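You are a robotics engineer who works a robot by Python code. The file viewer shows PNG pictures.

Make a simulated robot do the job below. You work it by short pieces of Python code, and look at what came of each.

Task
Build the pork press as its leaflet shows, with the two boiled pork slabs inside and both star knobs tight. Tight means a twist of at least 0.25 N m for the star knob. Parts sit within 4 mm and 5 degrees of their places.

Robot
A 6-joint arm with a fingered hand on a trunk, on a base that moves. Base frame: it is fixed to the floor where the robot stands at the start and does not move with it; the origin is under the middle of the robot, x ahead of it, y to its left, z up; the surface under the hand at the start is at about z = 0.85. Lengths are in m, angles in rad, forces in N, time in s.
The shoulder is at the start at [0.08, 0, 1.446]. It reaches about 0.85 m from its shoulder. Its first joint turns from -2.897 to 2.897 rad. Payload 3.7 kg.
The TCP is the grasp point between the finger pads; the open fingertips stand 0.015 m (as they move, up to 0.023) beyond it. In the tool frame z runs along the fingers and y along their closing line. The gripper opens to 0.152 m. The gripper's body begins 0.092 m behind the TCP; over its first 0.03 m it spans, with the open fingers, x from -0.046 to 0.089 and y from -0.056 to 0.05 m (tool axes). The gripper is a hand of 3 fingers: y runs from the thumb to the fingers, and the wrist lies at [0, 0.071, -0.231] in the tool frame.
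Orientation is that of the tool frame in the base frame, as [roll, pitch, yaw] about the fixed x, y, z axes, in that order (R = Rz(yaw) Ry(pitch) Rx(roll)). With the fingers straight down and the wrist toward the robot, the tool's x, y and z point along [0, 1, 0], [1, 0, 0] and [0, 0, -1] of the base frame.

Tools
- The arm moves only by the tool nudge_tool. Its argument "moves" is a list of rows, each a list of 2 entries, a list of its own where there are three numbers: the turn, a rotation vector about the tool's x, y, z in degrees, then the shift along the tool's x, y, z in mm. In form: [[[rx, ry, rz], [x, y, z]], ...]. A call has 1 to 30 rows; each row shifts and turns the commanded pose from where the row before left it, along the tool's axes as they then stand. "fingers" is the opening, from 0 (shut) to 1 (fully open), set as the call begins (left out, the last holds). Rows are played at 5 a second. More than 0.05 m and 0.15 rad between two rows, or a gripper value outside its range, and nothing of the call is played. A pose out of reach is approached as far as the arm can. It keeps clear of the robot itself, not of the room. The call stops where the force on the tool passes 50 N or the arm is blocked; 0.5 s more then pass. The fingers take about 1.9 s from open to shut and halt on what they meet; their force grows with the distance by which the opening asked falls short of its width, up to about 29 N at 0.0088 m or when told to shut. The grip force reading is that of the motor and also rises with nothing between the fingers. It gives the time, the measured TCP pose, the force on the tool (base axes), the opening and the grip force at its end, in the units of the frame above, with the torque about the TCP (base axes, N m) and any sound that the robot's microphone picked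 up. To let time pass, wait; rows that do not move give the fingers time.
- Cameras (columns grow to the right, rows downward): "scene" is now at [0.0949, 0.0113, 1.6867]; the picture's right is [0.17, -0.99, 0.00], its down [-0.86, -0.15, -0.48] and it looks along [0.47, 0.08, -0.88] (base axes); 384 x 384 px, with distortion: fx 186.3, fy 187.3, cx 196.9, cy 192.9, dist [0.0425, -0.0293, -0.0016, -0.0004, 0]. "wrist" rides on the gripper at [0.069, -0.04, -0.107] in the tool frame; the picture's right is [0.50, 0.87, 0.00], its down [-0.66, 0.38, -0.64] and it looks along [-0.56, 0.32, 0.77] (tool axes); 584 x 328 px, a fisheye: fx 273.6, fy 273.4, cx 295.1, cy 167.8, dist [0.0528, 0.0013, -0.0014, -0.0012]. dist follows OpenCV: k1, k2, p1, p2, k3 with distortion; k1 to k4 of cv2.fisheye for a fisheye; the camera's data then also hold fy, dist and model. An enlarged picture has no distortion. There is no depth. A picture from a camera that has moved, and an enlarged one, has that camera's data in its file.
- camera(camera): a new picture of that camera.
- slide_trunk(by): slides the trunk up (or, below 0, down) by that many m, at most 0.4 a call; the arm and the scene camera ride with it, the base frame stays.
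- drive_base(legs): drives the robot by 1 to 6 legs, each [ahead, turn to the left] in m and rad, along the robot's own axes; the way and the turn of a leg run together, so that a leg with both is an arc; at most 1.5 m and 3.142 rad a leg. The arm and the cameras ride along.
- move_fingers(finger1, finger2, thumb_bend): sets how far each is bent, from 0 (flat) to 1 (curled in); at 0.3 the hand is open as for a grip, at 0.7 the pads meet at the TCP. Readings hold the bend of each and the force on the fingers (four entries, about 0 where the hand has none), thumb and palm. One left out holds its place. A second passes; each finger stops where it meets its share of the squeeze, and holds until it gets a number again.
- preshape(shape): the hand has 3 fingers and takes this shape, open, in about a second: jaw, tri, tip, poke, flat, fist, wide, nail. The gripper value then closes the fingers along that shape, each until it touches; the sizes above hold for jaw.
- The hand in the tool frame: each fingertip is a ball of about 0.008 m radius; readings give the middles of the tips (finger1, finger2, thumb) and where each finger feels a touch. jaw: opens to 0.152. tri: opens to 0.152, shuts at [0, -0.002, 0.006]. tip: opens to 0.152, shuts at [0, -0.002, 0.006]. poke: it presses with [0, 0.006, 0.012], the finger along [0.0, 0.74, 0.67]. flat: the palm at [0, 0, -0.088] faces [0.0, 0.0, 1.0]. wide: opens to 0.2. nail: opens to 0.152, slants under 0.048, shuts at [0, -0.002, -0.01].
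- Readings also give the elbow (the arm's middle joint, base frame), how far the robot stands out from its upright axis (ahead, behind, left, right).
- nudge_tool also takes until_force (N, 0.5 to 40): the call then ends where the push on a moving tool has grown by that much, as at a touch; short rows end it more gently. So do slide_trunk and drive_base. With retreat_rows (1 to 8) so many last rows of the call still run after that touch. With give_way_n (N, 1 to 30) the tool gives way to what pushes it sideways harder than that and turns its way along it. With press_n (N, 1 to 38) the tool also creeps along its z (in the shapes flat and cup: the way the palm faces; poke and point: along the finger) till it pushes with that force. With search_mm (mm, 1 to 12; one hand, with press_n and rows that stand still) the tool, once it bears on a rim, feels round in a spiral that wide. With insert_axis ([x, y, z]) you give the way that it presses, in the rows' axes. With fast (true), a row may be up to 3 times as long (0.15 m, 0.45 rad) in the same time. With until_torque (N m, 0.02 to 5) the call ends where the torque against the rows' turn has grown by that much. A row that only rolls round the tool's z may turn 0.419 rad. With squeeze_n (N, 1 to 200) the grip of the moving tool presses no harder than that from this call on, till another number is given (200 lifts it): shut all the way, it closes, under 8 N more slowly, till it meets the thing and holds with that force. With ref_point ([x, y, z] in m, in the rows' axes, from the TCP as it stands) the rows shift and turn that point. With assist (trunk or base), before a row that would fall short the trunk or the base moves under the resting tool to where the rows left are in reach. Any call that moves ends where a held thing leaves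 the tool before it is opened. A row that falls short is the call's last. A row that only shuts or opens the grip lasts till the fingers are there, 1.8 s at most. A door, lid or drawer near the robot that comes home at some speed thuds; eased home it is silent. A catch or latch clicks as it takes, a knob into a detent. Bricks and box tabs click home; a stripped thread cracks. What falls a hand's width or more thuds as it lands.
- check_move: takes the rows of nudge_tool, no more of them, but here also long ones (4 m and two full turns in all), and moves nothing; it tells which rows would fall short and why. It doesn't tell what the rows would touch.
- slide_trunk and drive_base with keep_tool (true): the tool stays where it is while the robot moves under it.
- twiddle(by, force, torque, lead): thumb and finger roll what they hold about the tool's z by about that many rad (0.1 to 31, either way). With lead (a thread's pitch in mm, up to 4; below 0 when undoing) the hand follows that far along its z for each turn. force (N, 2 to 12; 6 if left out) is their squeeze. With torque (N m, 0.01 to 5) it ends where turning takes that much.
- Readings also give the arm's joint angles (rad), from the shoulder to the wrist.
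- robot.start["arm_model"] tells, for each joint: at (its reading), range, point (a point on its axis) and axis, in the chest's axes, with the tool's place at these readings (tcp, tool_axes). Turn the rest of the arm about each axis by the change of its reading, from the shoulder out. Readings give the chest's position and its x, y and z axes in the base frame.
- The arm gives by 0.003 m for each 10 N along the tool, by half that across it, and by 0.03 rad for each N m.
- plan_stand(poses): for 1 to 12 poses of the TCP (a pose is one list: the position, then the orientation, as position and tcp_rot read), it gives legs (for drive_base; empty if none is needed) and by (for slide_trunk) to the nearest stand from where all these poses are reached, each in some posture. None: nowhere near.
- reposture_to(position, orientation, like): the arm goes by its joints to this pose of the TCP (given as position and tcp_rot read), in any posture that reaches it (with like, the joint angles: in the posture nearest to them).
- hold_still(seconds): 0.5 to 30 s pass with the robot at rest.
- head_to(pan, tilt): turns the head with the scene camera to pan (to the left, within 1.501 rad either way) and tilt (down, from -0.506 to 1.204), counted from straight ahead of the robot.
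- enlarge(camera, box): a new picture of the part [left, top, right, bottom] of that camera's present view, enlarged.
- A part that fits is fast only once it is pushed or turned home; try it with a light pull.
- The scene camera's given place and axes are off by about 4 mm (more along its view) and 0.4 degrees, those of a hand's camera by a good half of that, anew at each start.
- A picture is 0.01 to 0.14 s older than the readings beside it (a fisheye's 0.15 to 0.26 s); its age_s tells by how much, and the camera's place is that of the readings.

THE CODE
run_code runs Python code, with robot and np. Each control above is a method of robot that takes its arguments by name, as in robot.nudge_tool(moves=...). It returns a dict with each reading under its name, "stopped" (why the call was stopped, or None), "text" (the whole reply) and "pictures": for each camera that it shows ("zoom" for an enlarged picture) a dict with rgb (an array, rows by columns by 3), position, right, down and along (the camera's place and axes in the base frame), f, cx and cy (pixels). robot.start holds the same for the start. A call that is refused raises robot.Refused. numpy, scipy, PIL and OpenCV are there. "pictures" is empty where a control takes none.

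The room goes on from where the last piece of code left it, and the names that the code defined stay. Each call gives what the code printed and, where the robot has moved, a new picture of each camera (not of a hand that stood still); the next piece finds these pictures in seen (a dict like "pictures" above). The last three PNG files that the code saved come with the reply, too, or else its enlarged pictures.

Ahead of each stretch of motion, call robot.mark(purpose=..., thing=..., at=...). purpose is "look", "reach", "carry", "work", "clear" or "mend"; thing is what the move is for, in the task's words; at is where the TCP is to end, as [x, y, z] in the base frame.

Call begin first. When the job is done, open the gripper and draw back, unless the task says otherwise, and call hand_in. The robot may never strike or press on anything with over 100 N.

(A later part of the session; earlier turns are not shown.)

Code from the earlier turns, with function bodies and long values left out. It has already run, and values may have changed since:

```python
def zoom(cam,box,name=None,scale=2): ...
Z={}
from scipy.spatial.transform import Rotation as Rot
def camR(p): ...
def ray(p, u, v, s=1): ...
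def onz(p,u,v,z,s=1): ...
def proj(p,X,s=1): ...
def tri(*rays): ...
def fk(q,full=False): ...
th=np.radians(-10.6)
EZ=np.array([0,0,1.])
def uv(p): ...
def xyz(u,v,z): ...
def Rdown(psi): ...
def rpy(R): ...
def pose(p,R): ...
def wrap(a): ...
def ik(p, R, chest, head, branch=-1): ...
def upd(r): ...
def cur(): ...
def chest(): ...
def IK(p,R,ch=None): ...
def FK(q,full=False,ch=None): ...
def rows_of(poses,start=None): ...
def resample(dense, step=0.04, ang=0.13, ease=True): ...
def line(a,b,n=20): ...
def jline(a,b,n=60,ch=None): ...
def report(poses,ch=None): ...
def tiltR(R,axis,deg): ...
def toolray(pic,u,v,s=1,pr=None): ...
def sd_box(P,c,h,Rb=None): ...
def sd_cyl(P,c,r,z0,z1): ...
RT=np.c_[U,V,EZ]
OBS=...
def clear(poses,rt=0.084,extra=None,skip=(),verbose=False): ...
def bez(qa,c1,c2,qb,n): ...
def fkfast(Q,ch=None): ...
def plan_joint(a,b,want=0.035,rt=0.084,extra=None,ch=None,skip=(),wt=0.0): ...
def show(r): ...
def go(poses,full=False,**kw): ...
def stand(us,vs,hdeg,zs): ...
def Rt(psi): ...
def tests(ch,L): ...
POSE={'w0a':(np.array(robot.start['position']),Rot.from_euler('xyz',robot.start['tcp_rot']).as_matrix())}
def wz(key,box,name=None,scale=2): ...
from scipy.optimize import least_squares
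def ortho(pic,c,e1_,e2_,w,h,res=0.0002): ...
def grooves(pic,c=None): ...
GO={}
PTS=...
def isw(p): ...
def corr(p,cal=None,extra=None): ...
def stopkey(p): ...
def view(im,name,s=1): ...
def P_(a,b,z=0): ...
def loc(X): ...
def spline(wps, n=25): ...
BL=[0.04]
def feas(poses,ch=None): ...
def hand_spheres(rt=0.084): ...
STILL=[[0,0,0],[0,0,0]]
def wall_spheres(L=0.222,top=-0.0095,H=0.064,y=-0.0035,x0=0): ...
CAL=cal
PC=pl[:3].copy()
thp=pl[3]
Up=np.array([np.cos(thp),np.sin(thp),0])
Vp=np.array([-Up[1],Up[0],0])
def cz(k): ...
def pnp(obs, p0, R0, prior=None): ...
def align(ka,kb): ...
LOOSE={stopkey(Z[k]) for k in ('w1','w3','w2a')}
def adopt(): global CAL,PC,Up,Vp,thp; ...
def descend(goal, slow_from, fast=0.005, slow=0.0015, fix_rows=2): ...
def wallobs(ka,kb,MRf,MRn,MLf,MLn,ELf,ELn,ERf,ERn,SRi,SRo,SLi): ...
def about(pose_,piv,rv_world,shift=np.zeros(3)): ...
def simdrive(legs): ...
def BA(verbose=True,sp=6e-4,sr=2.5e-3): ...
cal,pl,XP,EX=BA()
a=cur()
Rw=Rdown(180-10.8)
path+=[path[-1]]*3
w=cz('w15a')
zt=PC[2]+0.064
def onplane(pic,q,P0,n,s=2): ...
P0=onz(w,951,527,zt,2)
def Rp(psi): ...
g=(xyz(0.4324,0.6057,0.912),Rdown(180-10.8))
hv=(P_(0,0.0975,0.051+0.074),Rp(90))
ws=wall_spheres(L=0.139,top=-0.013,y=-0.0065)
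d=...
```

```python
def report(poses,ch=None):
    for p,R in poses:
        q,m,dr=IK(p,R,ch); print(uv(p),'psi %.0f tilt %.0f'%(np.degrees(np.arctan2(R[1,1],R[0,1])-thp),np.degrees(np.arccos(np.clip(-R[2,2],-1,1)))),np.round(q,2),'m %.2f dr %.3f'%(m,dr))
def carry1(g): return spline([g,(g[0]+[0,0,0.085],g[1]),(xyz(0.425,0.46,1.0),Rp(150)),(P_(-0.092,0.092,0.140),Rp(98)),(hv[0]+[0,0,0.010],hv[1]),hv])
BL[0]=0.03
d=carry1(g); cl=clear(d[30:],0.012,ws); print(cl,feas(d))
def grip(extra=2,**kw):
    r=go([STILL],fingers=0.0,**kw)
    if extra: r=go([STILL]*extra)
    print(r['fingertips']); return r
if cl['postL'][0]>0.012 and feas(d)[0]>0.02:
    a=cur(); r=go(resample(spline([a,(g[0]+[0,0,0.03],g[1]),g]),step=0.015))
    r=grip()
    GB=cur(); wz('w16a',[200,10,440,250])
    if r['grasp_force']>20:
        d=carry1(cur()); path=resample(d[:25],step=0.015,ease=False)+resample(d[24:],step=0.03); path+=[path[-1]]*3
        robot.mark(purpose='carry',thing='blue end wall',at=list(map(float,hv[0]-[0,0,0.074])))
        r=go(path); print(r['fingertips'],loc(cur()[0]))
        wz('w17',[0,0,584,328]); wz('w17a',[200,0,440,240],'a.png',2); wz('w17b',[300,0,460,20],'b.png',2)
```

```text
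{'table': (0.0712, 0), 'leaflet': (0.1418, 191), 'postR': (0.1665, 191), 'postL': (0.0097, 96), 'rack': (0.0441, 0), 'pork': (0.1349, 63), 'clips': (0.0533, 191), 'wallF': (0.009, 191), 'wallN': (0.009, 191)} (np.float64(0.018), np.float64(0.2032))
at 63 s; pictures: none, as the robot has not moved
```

```python
def carry1(g): return spline([g,(g[0]+[0,0,0.085],g[1]),(xyz(0.42,0.47,1.0),Rp(155)),(P_(-0.10,0.088,0.140),Rp(108)),(hv[0]+[0,0,0.004],hv[1]),hv])
d=carry1(g); cl=clear(d[30:],0.012,ws); print(cl,feas(d))
if cl['postL'][0]>0.012 and feas(d)[0]>0.02:
    a=cur(); r=go(resample(spline([a,(g[0]+[0,0,0.03],g[1]),g]),step=0.015))
    r=grip()
    GB=cur(); wz('w16a',[200,10,440,250])
    if r['grasp_force']>20:
        d=carry1(cur()); path=resample(d[:25],step=0.015,ease=False)+resample(d[24:],step=0.03); path+=[path[-1]]*3
        robot.mark(purpose='carry',thing='blue end wall',at=list(map(float,hv[0]-[0,0,0.074])))
        r=go(path); print(r['fingertips'],loc(cur()[0]))
        wz('w17',[0,0,584,328]); wz('w17a',[200,0,440,240],'a.png',2); wz('w17b',[300,0,460,20],'b.png',2)
```

```text
{'table': (0.0712, 0), 'leaflet': (0.1418, 191), 'postR': (0.1665, 190), 'postL': (0.0176, 101), 'rack': (0.0433, 24), 'pork': (0.142, 68), 'clips': (0.0533, 191), 'wallF': (0.009, 191), 'wallN': (0.009, 191)} (np.float64(0.035), np.float64(0.2032))
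stopped None | t 64.5 | uvz [0.4337 0.6044 0.9125] rot [-179.68   -0.11 -100.84] F [-1.1, 0.6, -0.2] T [0.0, 0.0, -0.01] gap 0.0322 grip 0.0 ff [0.0, 0.0, 0.0, 0.0, 0.0, 0.1]
    ["joints allow a turn about the tool's z of: [0.873, -0.698]"]
stopped None | t 66.2 | uvz [0.433  0.6028 0.9116] rot [-179.79    0.   -100.84] F [-4.1, -0.1, -0.7] T [-0.01, 0.06, -0.01] gap 0.0057 grip 28.5 ff [13.9, 12.0, 0.1, 0.1, 17.1, 0.0]
    ['mean force: [-0.39, -0.06, 0.32]', 'touch: [[0.0052, -0.0013, 0.0093], [-0.0051, -0.0012, 0.0082], [0.0, -0.0086, 0.0057]]', "joints allow a turn about the tool's z of: [0.873, -0.698]"]
stopped None | t 66.7 | uvz [0.4332 0.6043 0.9106] rot [ 179.97    0.   -100.78] F [-3.6, 0.5, -0.6] T [0.01, 0.17, 0.01] gap 0.0057 grip 29.1 ff [0.0, 27.2, 0.0, 0.0, 31.6, 0.0]
    ['mean force: [-3.4, 0.23, -0.02]', 'touch: [-, [-0.0033, 0.0, 0.0087], [-0.0005, -0.0087, 0.0058]]', "joints allow a turn about the tool's z of: [0.873, -0.698]"]
[[0.0051, 0.0026, 0.0057], [-0.0053, 0.0029, 0.0038], [0.0001, -0.0124, 0.0072]]
stopped None | t 69.4 | uvz [0.4211 0.46   1.0023] rot [-179.85   -0.06 -130.  ] F [0.6, -0.2, -0.9] T [0.03, 0.01, -0.02] gap 0.0058 grip 29.1 ff [0.0, 0.0, 0.0, 0.1, 31.8, 0.0]
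    ['touch: [-, -, [0.0004, -0.0075, 0.006]]', "out of reach, approached as far as the arm can: row 11 (row 11: the arm would meet the robot's body; short by 0.016 m and 0.087 rad)", "joints allow a turn about the tool's z of: [0.349, 0.0]"]
[[0.0051, 0.0026, 0.0057], [-0.0063, 0.0034, 0.0039], [-0.0004, -0.0129, 0.0069]] [-99.4838 205.3689 141.2837]
at 69 s; pictures: scene, wrist, a.png, b.png
```

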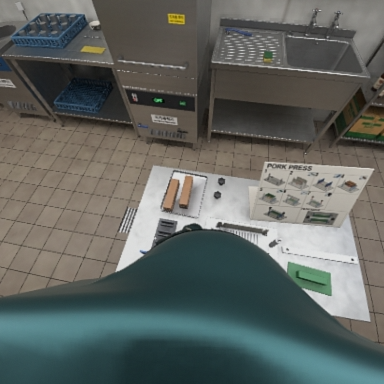

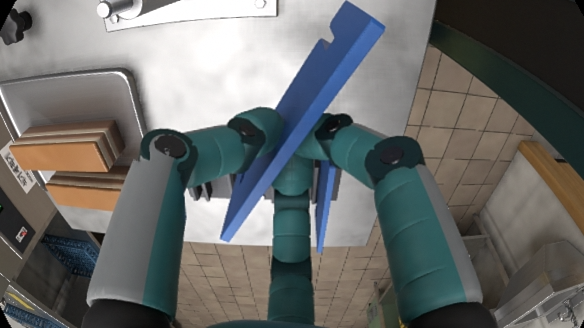

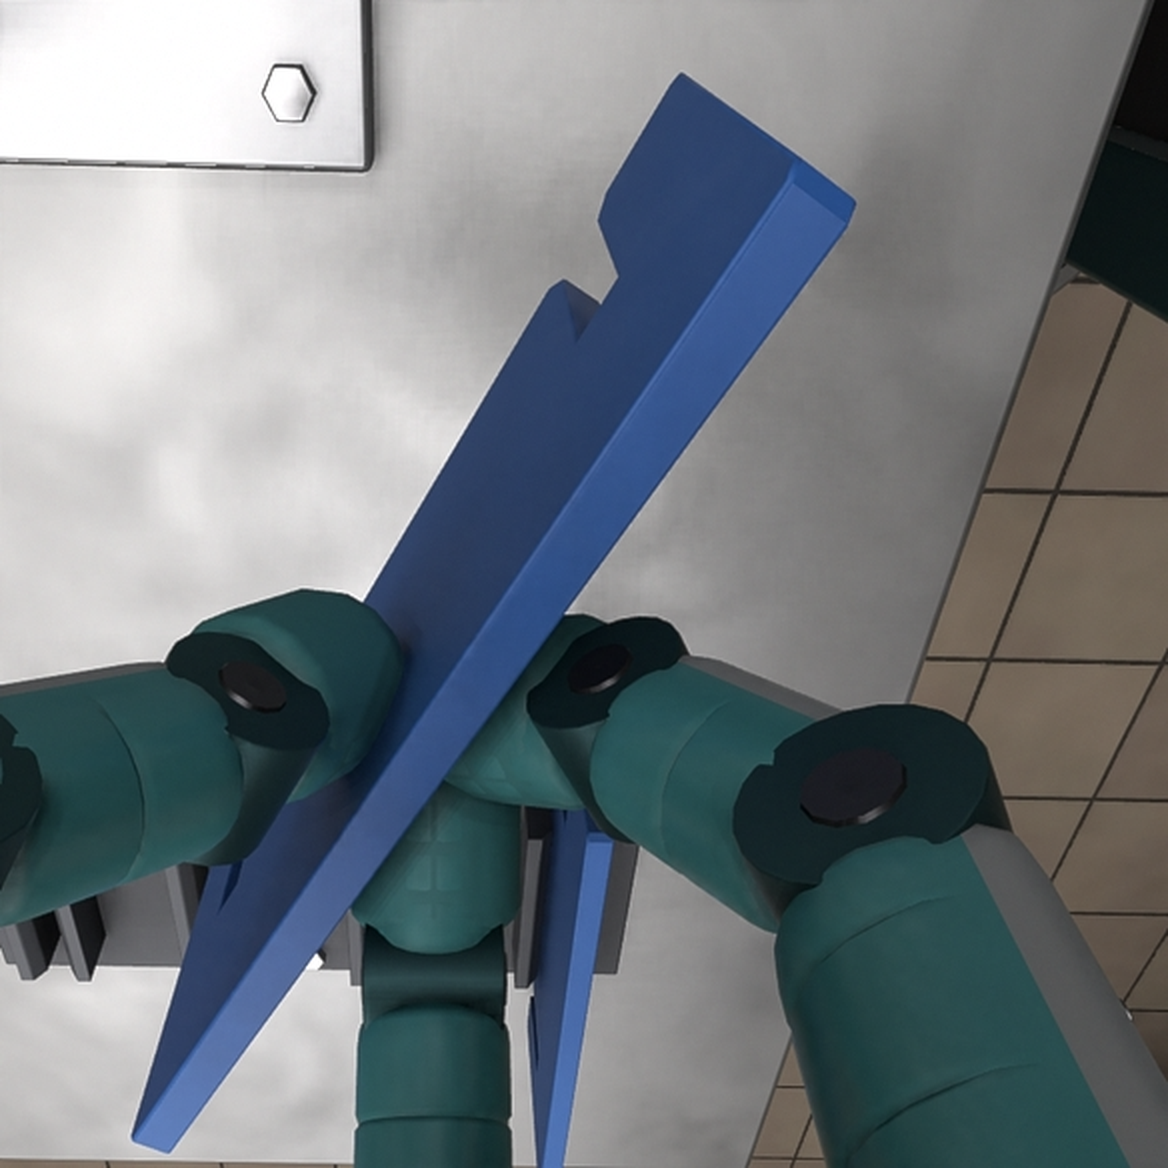

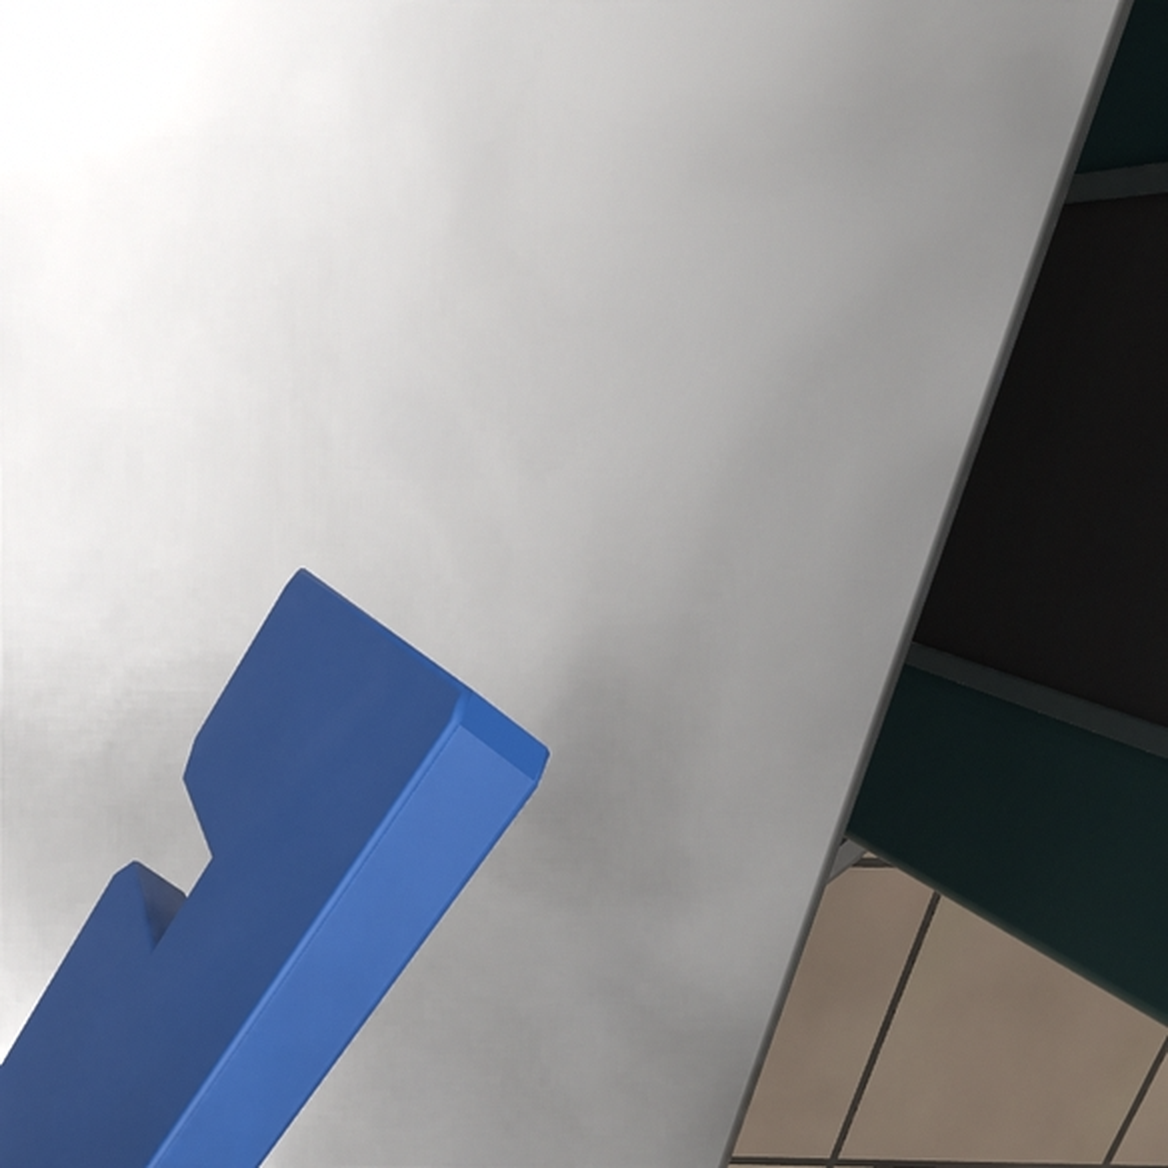

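```python
def ok(path,quiet=False):
    t=robot.check_move(moves=rows_of(path))['text'].split('\n')[0]
    if not quiet or not t.startswith('every'): print(t)
    return t.startswith('every')
a=cur(); BL[0]=0.04
d=spline([a,(P_(-0.02,0.175,0.185),Rp(138)),(P_(-0.003,0.090,0.178),Rp(112)),hv])
cl=clear(d,0.012,ws); print(cl,feas(d))
path=resample(d,step=0.03); path+=[path[-1]]*3
if ok(path) and cl['postL'][0]>0.01:
    r=go(path); print(r['fingertips'],loc(cur()[0]))
    wz('w17',[0,0,584,328]); wz('w17a',[200,0,440,240],'a.png',2); wz('w17b',[280,0,440,120],'b.png',2)
```

```text
{'table': (0.079, 123), 'leaflet': (0.1418, 123), 'postR': (0.1665, 123), 'postL': (0.0152, 58), 'rack': (0.0724, 0), 'pork': (0.112, 31), 'clips': (0.0533, 123), 'wallF': (0.009, 123), 'wallN': (0.009, 123)} (np.float64(0.044), np.float64(0.2337))
every row is in reach
stopped None | t 72.2 | uvz [0.5187 0.3507 0.9872] rot [-179.91    0.11  168.85] F [-0.4, -0.9, -0.2] T [0.0, -0.01, 0.02] gap 0.0058 grip 28.7 ff [0.1, 0.1, 0.0, 0.0, 31.9, 0.1]
    ['mean force: [-0.01, -0.02, -0.81]', 'touch: [-, -, [-0.0003, -0.0083, 0.006]]', "joints allow a turn about the tool's z of: [0.0, -1.222]"]
[[0.0051, 0.0026, 0.0057], [-0.0063, 0.0034, 0.0039], [-0.0004, -0.0129, 0.0069]] [ -1.2081  96.613  126.1837]
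at 72 s; pictures: scene, wrist, a.png, b.png
```

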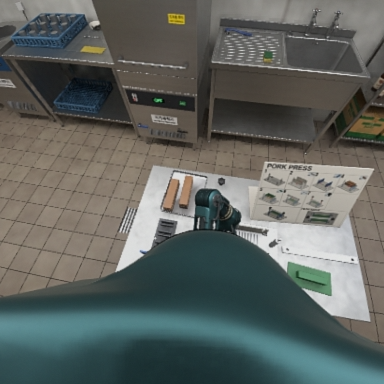

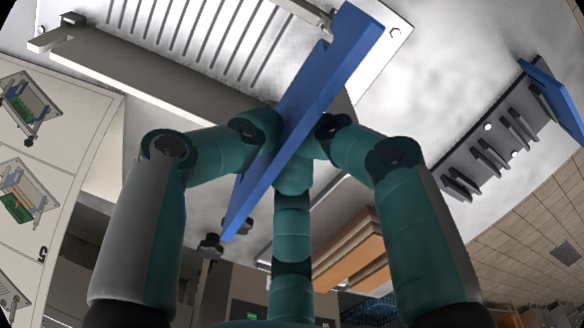

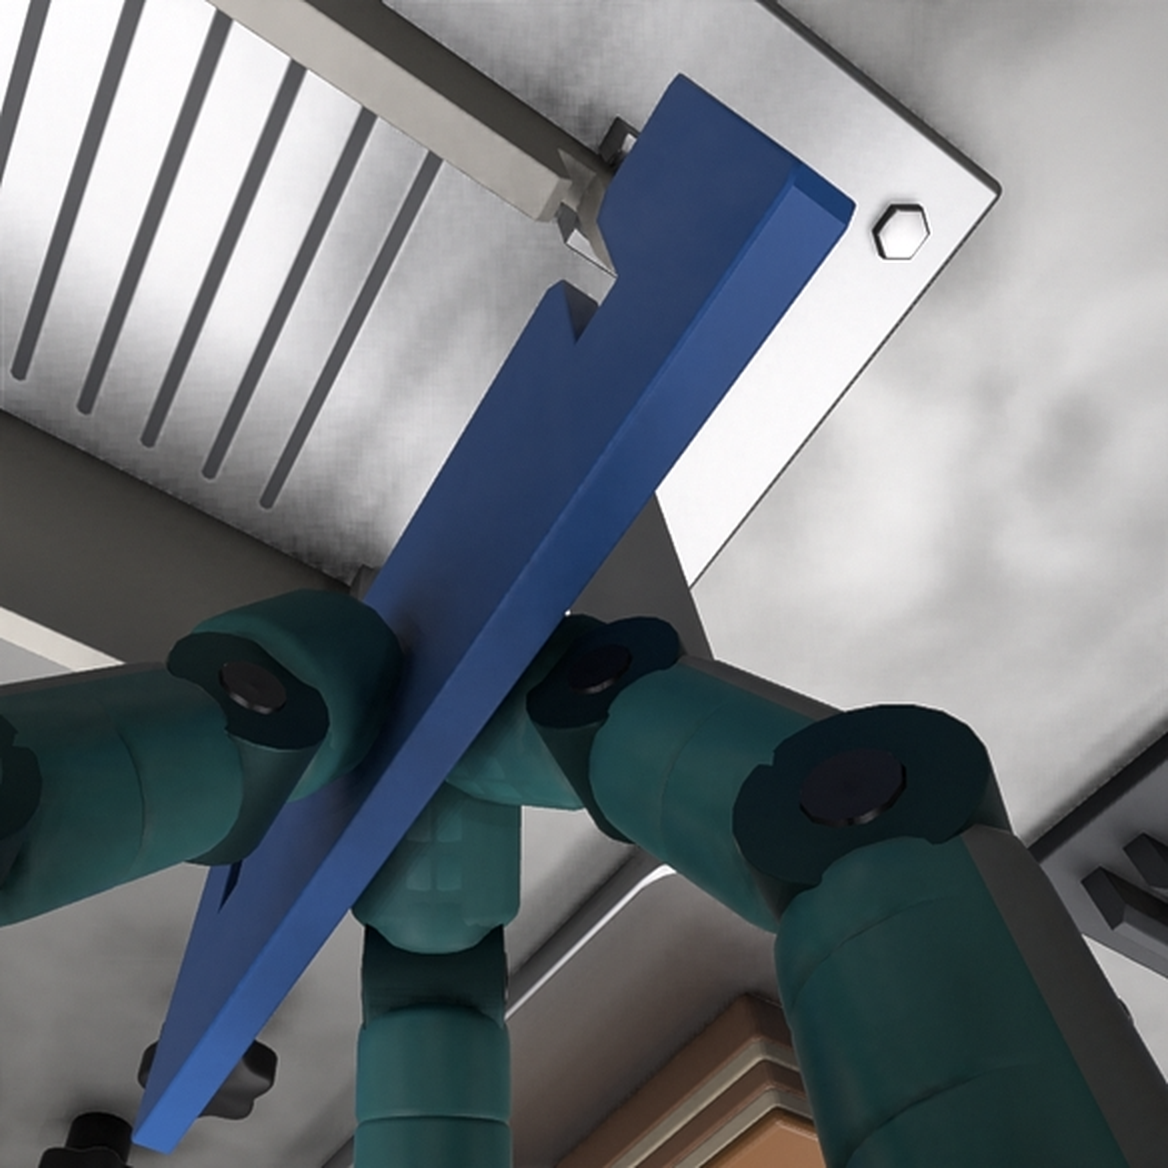

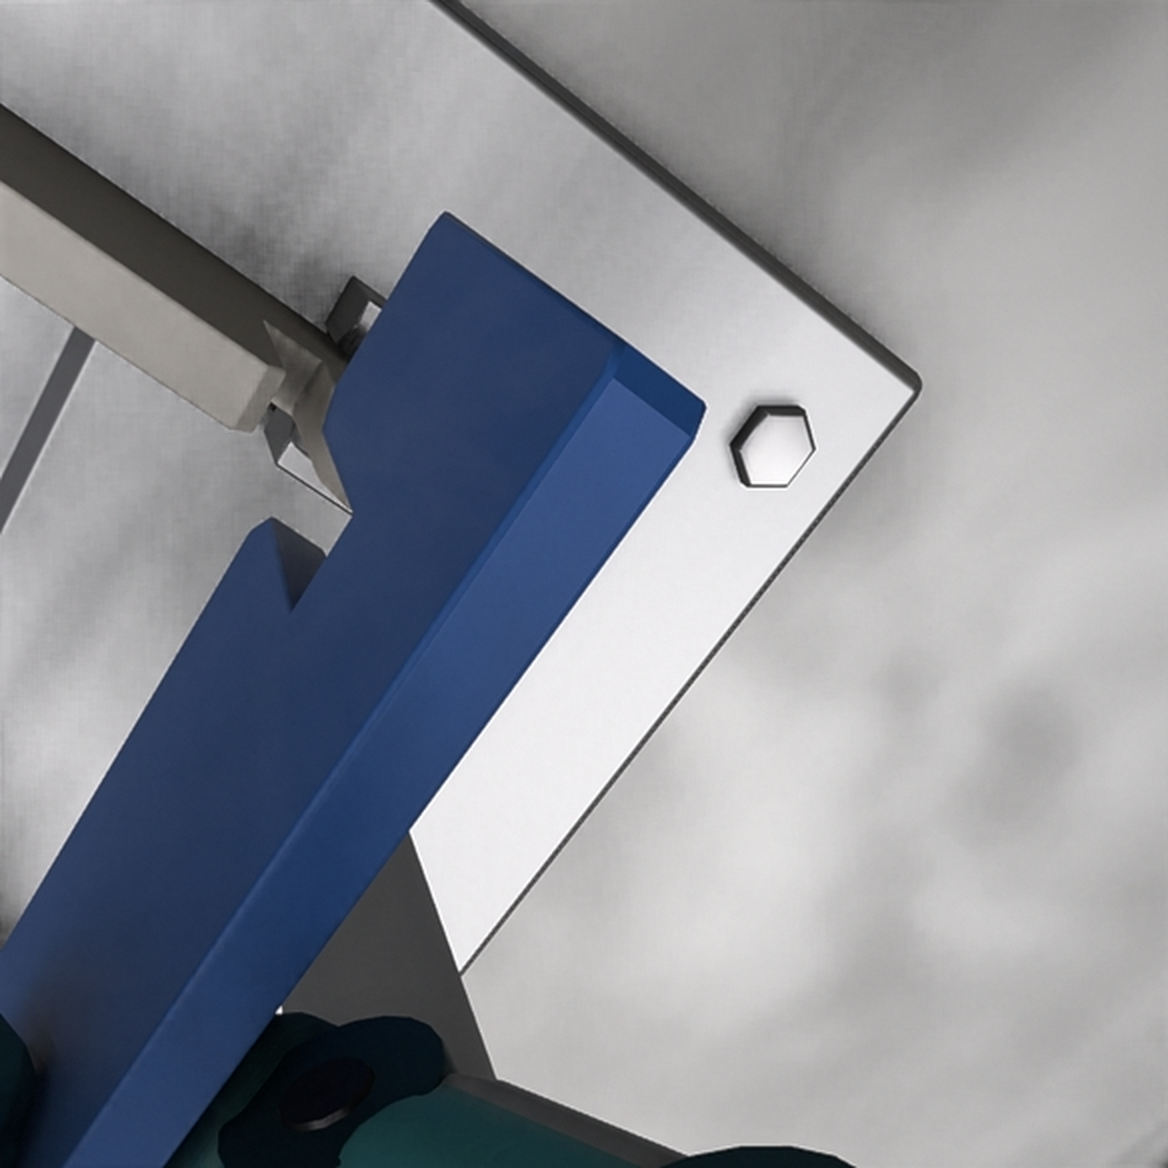

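```python
p,R=cur()
def blueobs(k,TRf,TRn,TLf,TLn,BR,Si,So,Mo,Mi,SL=None):
    o=[(k,TRf+(2,),(68.3,-2.9,0)),(k,TRn+(2,),(68.3,2.9,0)),(k,TLf+(2,),(-68.5,-2.9,0)),(k,TLn+(2,),(-68.5,2.9,0)),(k,BR+(2,),(69.3,-3,63.3)),(k,Si+(2,),(45.6,-3,31.5)),(k,So+(2,),(52.3,-3,31.5)),(k,Mo+(2,),(52.5,-3,59)),(k,Mi+(2,),(45.3,-3,59))]
    if SL: o.append((k,SL+(2,),(-52.3,-3,31.5)))
    return o
wp,wR=pnp(blueobs('w17a',(791,184),(846,226),(132,1140),(168,1153),(681,74),(577,344),(618,276),(598,220),(563,279),(219,914)),p+R@[0,-0.0065,-0.013],R)
print('in tool',R.T@(wp-p)*1000,np.degrees(Rot.from_matrix(R.T@wR).as_rotvec()))
for m in [(49,0,64),(-49,0,64),(49,0,32),(-49,0,32),(0,0,0)]: print(m,loc(wp+wR@np.array(m)/1000))
w=cz('w17b')
print('mid end',[loc(onz(w,*q,PC[2]+0.064,2)) for q in [(267,368),(236,430)]],'slot bottom',loc(onz(w,262,320,PC[2]+0.032,2)),'bolt',loc(onz(w,776,448,PC[2]+0.0025,2)))
w=cz('w17a'); print('grooves',[loc(onz(w,*q,PC[2],2)) for q in [(266,505),(19,377)]])
g_=grooves(cz('w17')); 
for i in sorted(g_)[::2]: print('   ',i,round((i-5.5)*pl[4]*1000,1),[loc(onz(cz('w17'),*e,PC[2]))[:2] for e in g_[i]])
w=cz('w14a'); print('far wall left mid end',[loc(onz(w,*q,PC[2]+0.064,2)) for q in [(218,626),(253,621)]],'ear',[loc(onz(w,*q,PC[2]+0.064,2)) for q in [(243,690),(277,684)]])
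```

```text
res [-1.4 -1.2  1.6  1.  -0.4 -0.3  0.9 -0.2 -0.4 -0.6  0.9 -1.6 -0.7  2.4 -0.1  1.1  0.6 -0.3 -0.7  0.3] sd [0.111  0.1623 0.2918] [0.2149 0.1879 0.1227]
in tool [ -3.1199  -6.1573 -12.8548] [-1.7382  0.7389  0.2953]
(49, 0, 64) [-47.8187  92.7504  75.6221]
(-49, 0, 64) [50.1714 91.8654 74.5475]
(49, 0, 32) [-47.4762  91.8282 107.6069]
(-49, 0, 32) [ 50.5139  90.9433 106.5324]
(0, 0, 0) [  1.8612  90.4637 139.0545]
mid end [array([-51.2232,  85.6091,  64.    ]), array([-45.7631,  85.8721,  64.    ])] slot bottom [-51.5069  87.7197  32.    ] bolt [-69.5545 154.9254   2.5   ]
grooves [array([38.0932, 74.3679,  0.    ]), array([38.1303, 20.2223,  0.    ])]
    0 -74.9 [array([ 38.5351, -74.8934]), array([-36.7594, -74.8825])]
    2 -47.7 [array([ 39.0666, -48.0523]), array([-37.3689, -47.8675])]
    4 -20.4 [array([ 38.8654, -20.7451]), array([-37.6701, -20.5543])]
    6 6.8 [array([39.2831,  6.1697]), array([-37.486 ,   6.4013])]
    8 34.1 [array([38.6613, 33.4976]), array([-37.0794,  33.6943])]
    10 61.3 [array([39.0949, 60.7843]), array([-37.6925,  61.0826])]
far wall left mid end [array([52.199 , 86.8835, 64.    ]), array([46.9409, 87.1085, 64.    ])] ear [array([52.0016, 99.2857, 64.    ]), array([46.6763, 99.2663, 64.    ])]
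at 72 s; pictures: none, as the robot has not moved
```

```python
p,R=cur(); piv=wp+wR@[0,0,0.032]
print(np.degrees(np.arctan2(wR[1,1],wR[0,1])-thp))
g=about((p,R),piv,R@np.radians([1.0,0,0])+EZ*np.radians(0.4),Vp*(-0.0005)+Up*(-0.0002))
goal=(g[0]-EZ*0.080,g[1])
path=descend(goal,p[2]-0.034,fast=0.0048,slow=0.0024,fix_rows=2); print(len(path))
if ok(path,True):
    r=go(path,until_force=9)
    r=upd(robot.hold_still(seconds=0.5)); show(r); print(loc(cur()[0]))
    wz('w18',[0,0,584,328]); wz('w18a',[200,0,440,240],'a.png',2)
```

```text
89.46453454637124
27
stopped stopped in row 27: the force on the tool changed by as much as was asked; the commanded pose now lies on the row's line, as far along as the tool got | t 78.0 | uvz [0.5196 0.3507 0.9131] rot [-178.93    0.17  169.48] F [-0.8, -0.2, -0.1] T [-0.02, 0.0, 0.01] gap 0.0055 grip 29.2 ff [0.0, 0.1, 0.1, 0.1, 33.2, 0.0]
    ['touch: [-, -, [-0.0001, -0.0075, 0.0059]]', "joints allow a turn about the tool's z of: [0.349, -1.222]", "stopped in row 27: the force on the tool changed by as much as was asked; the commanded pose now lies on the row's line, as far along as the tool got"]
stopped None | t 78.5 | uvz [0.5196 0.3506 0.9131] rot [-178.93    0.17  169.48] F [-1.7, 0.0, -0.2] T [0.01, 0.0, -0.01] gap 0.0055 grip 28.6 ff [0.0, 0.1, 0.0, 0.1, 33.4, 0.0]
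[-0.3657 96.4699 52.0837]
at 79 s; pictures: scene, wrist, a.png
```

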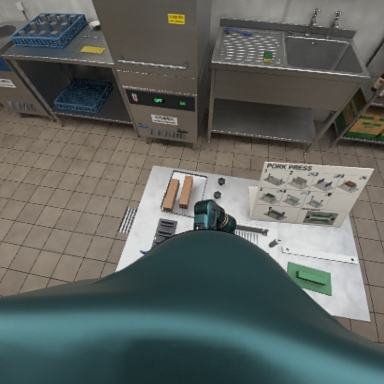

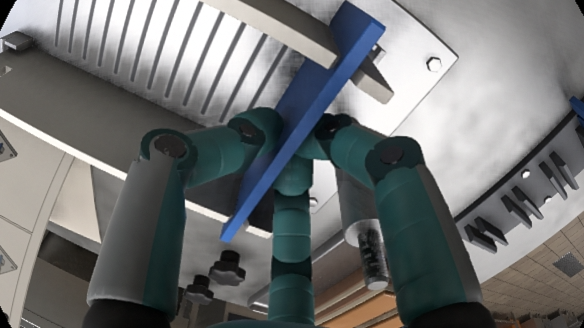

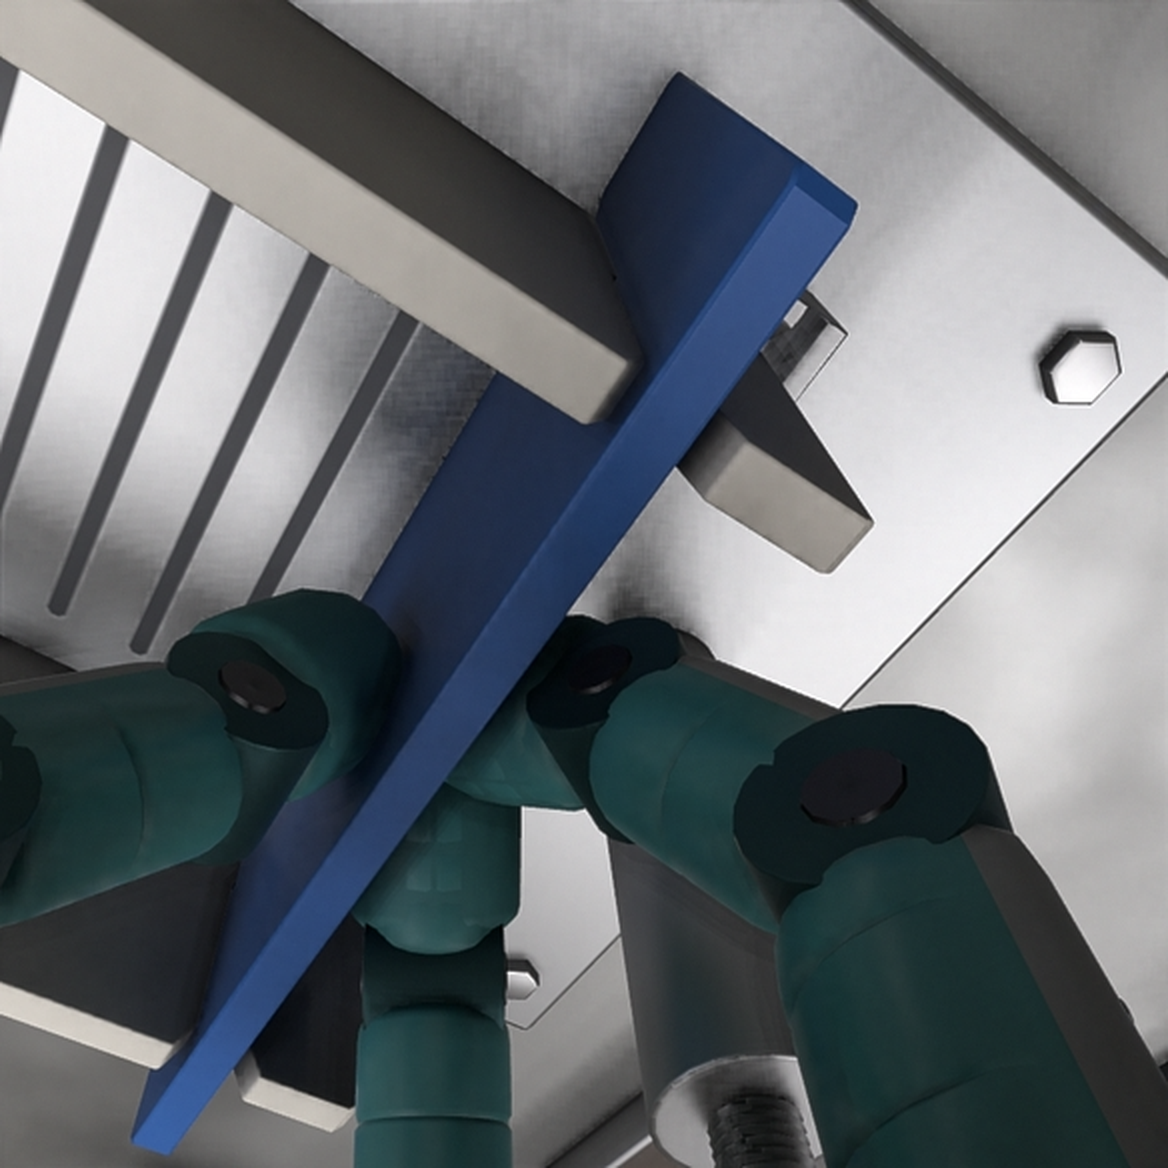

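```python
w=cz('w18a')
def fingerpt(pic,q,ang,off,pr=None):
    o,d=toolray(pic,*q,2,pr); e=np.array([np.cos(np.radians(ang)),np.sin(np.radians(ang)),0]); n=np.array([-e[1],e[0],0])
    if n@o<0: n=-n
    X=o+d*(off-n@o)/(n@d); return np.array([X@e,X[2]])*1000
print('closed f1 dip',fingerpt(w,(600,668),30,0.0075),'pip',fingerpt(w,(852,787),30,0.0095),'thumb dip',fingerpt(w,(252,686),270,0.0075))
w=cz('w15a');pr=POSE['w15a']
print('0.21 f1 dip',fingerpt(w,(853,577),30,0.0075,pr),'thumb dip',fingerpt(w,(159,634),270,0.0075,pr))
# widths from finger2, seen from its inner side
w=cz('w18a')
for n,(qa,qb,rr) in dict(tip=((352,880),(521,880),0.016),mid=((357,1100),(510,1100),0.033)).items():
    pts=[]
    for q in (qa,qb):
        o,d=toolray(w,*q,2); e=np.array([np.cos(np.radians(150)),np.sin(np.radians(150)),0]); pts.append(o+d*(rr-e@o)/(e@d))
    print(n,np.linalg.norm(pts[0]-pts[1]),pts[0][2])
w=cz('w14a'); print('post dia',np.linalg.norm(onz(w,561,917,PC[2]+0.0855,2)-onz(w,706,913,PC[2]+0.0855,2)),'stud',np.linalg.norm(onz(w,612,1038,PC[2]+0.108,2)-onz(w,684,1036,PC[2]+0.108,2)))
```

```text
closed f1 dip [ 24.6157 -11.8566] pip [ 41.2907 -44.4184] thumb dip [ 23.5689 -14.3457]
0.21 f1 dip [39.0694 -5.2975] thumb dip [ 38.0172 -14.4945]
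tip 0.021019366773446582 -0.00477663212590812
mid 0.018370475449146023 -0.02532108003545637
post dia 0.0218501352927449 stud 0.010180395341782361
at 79 s; pictures: none, as the robot has not moved
```

```python
def hand_spheres(rt=0.084,dense=False):
    S=[]
    R3=[0.010,0.025,0.084]
    T=np.array([[(0.010,0.006),(0.024,-0.013),(0.044,-0.044),(0.040,-0.09)],[(0.025,0.006),(0.039,-0.014),(0.060,-0.0435),(0.042,-0.09)],[(0.084,0.006),(0.087,-0.016),(0.074,-0.052),(0.045,-0.09)]])
    J=np.array([[np.interp(rt,R3,T[:,j,c]) for c in (0,1)] for j in range(4)])
    ts=np.linspace(0,3,19 if dense else 7)
    for a in (30,150,270):
        for t in ts:
            r,z=[np.interp(t,range(4),J[:,c]) for c in (0,1)]
            S.append([r*np.cos(np.radians(a)),r*np.sin(np.radians(a)),z,np.interp(t,[0,1,2,3],[0.0095,0.010,0.0105,0.012])])
    S+=[[0,0,-0.135,0.052],[0.069,-0.04,-0.118,0.027],[0,0.025,-0.175,0.06],[0,0.071,-0.231,0.07]]
    return np.array(S)
RP=np.c_[Up,Vp,EZ]
OBS['postR']=lambda P:np.minimum(sd_cyl(P,P_(0,-0.1375),0.011,0.85,0.9465),sd_cyl(P,P_(0,-0.1375),0.005,0.85,0.972))
OBS['postL']=lambda P:np.minimum(sd_cyl(P,P_(0,0.1375),0.011,0.85,0.9465),sd_cyl(P,P_(0,0.1375),0.005,0.85,0.972))
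OBS['blueL']=lambda P:sd_box(P,P_(0,0.091,0.032),np.array([0.0695,0.003,0.032]),RP)
p,R=cur()
hv=(xyz(0.3877-0.0042,0.6055-0.0175,0.962),Rdown(180-10.8))
BL[0]=0.035
d=spline([(p,R),(p+[0,0,0.075],R),(P_(-0.01,0.15,0.150),Rp(118)),(hv[0]+[0,0,0.045],hv[1]),hv]); print(clear(d,0.025),feas(d))
path=resample(d,step=0.035); path+=[path[-1]]*3
if ok(path):
    robot.mark(purpose='clear',thing='blue end wall',at=list(map(float,p+[0,0,0.075])))
    r=go([STILL],fingers=0.21)
    robot.mark(purpose='reach',thing='second blue end wall',at=list(map(float,hv[0]-[0,0,0.042])))
    r=go(rows_of(path,(p,R)))
    wz('w19',[0,0,584,328]); wz('w19a',[200,0,440,240],'a.png',2)
```

```text
{'table': (0.0423, 0), 'leaflet': (0.1515, 0), 'postR': (0.1537, 0), 'postL': (0.0111, 44), 'rack': (0.0243, 172), 'pork': (0.1458, 0), 'clips': (0.0189, 0), 'wallF': (0.004, 0), 'wallN': (0.0028, 0), 'blueL': (0.0052, 0)} (np.float64(0.076), np.float64(0.1796))
every row is in reach
stopped None | t 80.0 | uvz [0.5198 0.3506 0.913 ] rot [-178.93    0.17  169.48] F [1.4, -0.1, -0.2] T [0.01, 0.01, -0.02] gap 0.0335 grip 0.0 ff [0.0, 0.1, 0.0, 0.1, 0.0, 0.0]
    ['mean force: [-0.35, 0.25, 0.58]', "joints allow a turn about the tool's z of: [0.349, -1.222]"]
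stopped None | t 83.8 | uvz [0.3834 0.5893 0.9631] rot [ 179.91    0.17 -100.78] F [-0.6, 0.6, -0.6] T [0.01, -0.01, 0.02] gap 0.0332 grip 0.0 ff [0.0, 0.0, 0.0, 0.0, 0.0, 0.1]
    ['mean force: [0.29, 0.04, -0.26]', "joints allow a turn about the tool's z of: [0.524, -0.873]"]
at 84 s; pictures: scene, wrist, a.png
```

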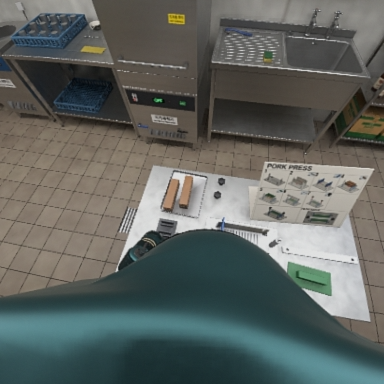

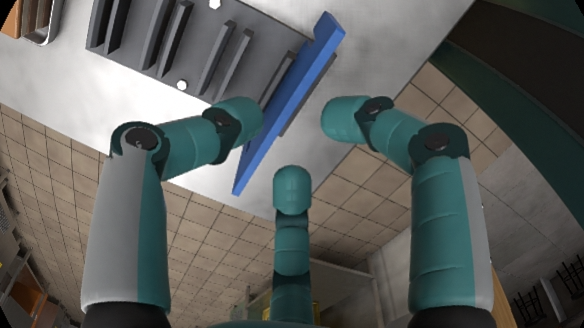

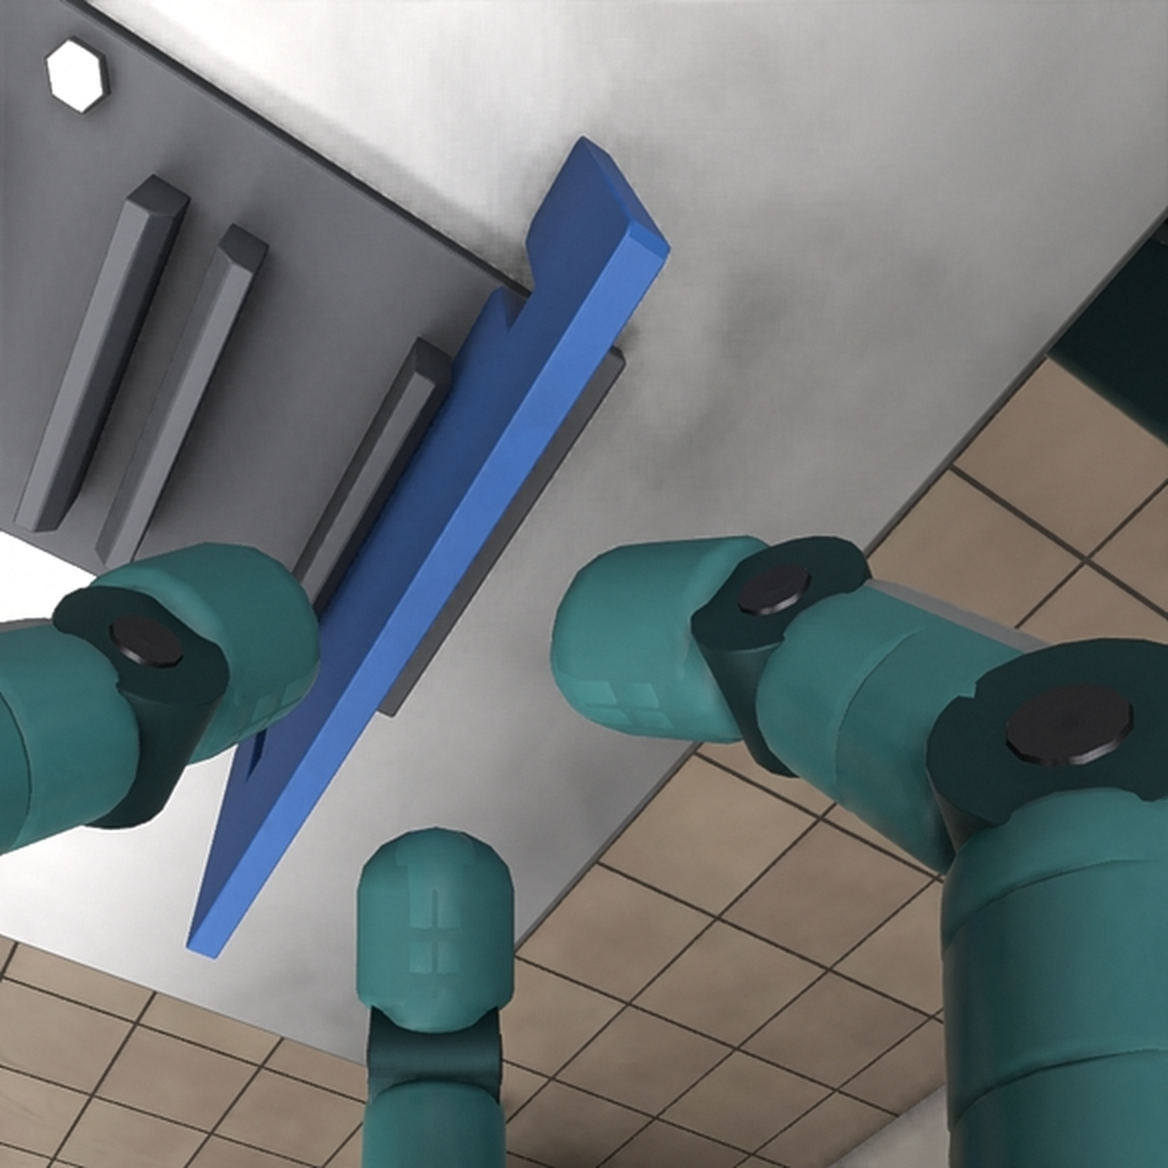

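```python
w=cz('w19a'); Q=np.array([uv(onz(w,*q,PC[2]+0.064,2)) for q in [(629,232),(665,259),(186,947),(215,959)]]); print(Q,Q.mean(0))
c_=Q.mean(0)
g=(xyz(c_[0]-0.0042,c_[1]-0.018,0.920),Rdown(180-10.8))
hv=(P_(-0.018,-0.0848,0.059+0.074),Rp(90))
ws=wall_spheres(L=0.139,top=-0.005,y=-0.0062,x0=-0.018)
def carry2(g): return spline([g,(g[0]+[0,0,0.09],g[1]),(P_(-0.03,0.20,0.19),Rp(160)),(P_(-0.018,0.03,0.19),Rp(115)),(hv[0]+[0,0,0.025],hv[1]),hv])
BL[0]=0.04
d=carry2(g); cl=clear(d[30:],0.012,ws,skip=('rack',)); print(cl,feas(d))
def mkpath(d):
    path=resample(d[:25],step=0.017,ease=False)+resample(d[24:],step=0.036); return path+[path[-1]]*3
pre=resample(spline([cur(),(g[0]+[0,0,0.025],g[1]),g]),step=0.015)
print(len(mkpath(d)))
if ok([g]+mkpath(d)) and cl['postL'][0]>0.01:
    r=go(pre)
    r=grip()
    GB=cur(); wz('w20a',[200,0,440,240])
    if r['grasp_force']>20:
        robot.mark(purpose='carry',thing='second blue end wall',at=list(map(float,hv[0]-[0,0,0.07])))
        r=go(mkpath(carry2(cur()))); print(r['fingertips'],loc(cur()[0]))
        wz('w21',[0,0,584,328],'b.png',2); wz('w21a',[180,0,440,260],'a.png',2)
```

```text
[[0.3893 0.5368 0.925 ]
 [0.384  0.537  0.925 ]
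 [0.3909 0.6738 0.925 ]
 [0.3851 0.6741 0.925 ]] [0.3873 0.6054 0.925 ]
{'table': (0.0703, 0), 'leaflet': (0.0755, 191), 'postR': (0.0315, 171), 'postL': (0.019, 78), 'pork': (0.1087, 63), 'clips': (0.053, 191), 'wallF': (0.009, 191), 'wallN': (0.009, 191), 'blueL': (0.0652, 100)} (np.float64(0.069), np.float64(0.217))
23
every row is in reach
stopped None | t 85.0 | uvz [0.3843 0.5862 0.9207] rot [ 179.91    0.17 -100.78] F [0.0, -1.1, -0.2] T [-0.02, -0.03, -0.01] gap 0.0332 grip 0.1 ff [0.0, 0.0, 0.0, 0.0, 0.0, 0.1]
    ["joints allow a turn about the tool's z of: [0.698, -0.873]"]
stopped None | t 86.5 | uvz [0.3843 0.5862 0.9205] rot [ 179.91    0.17 -100.78] F [-0.8, -0.7, -0.7] T [0.0, -0.03, 0.01] gap 0.0097 grip 20.0 ff [1.1, 0.1, 0.1, 0.0, 1.1, 0.1]
    ['mean force: [0.2, 0.1, 0.24]', 'touch: [[0.0101, -0.0004, 0.0076], -, [0.0007, -0.0075, 0.0061]]', "joints allow a turn about the tool's z of: [0.698, -0.873]"]
stopped None | t 87.1 | uvz [0.383  0.5871 0.9183] rot [ 179.79    0.17 -100.78] F [-1.4, 0.6, 0.1] T [0.01, 0.09, 0.04] gap 0.0094 grip 29.3 ff [26.6, 24.6, 0.0, 0.1, 32.2, 0.0]
    ['mean force: [-1.05, 0.77, 0.13]', 'touch: [[0.0043, -0.0004, 0.0071], [-0.0032, -0.0002, 0.0062], [-0.0003, -0.0082, 0.0054]]', "joints allow a turn about the tool's z of: [0.698, -0.873]"]
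[[0.006, 0.0031, 0.0032], [-0.0054, 0.003, 0.0025], [-0.0006, -0.0133, 0.006]]
stopped None | t 91.8 | uvz [0.499  0.1685 0.9973] rot [-179.62    0.29  168.91] F [-0.4, 0.6, -0.9] T [0.0, 0.02, -0.02] gap 0.0091 grip 29.1 ff [0.0, 0.0, 0.0, 0.0, 31.7, 0.0]
    ['mean force: [-0.38, -0.1, -0.8]', 'touch: [-, -, [0.0, -0.0085, 0.0061]]', "joints allow a turn about the tool's z of: [0.698, -0.698]"]
[[0.0051, 0.0035, 0.0033], [-0.0055, 0.0033, 0.0023], [-0.0006, -0.0133, 0.006]] [-19.9129 -85.7295 136.2837]
at 92 s; pictures: scene, wrist, b.png, a.png
```

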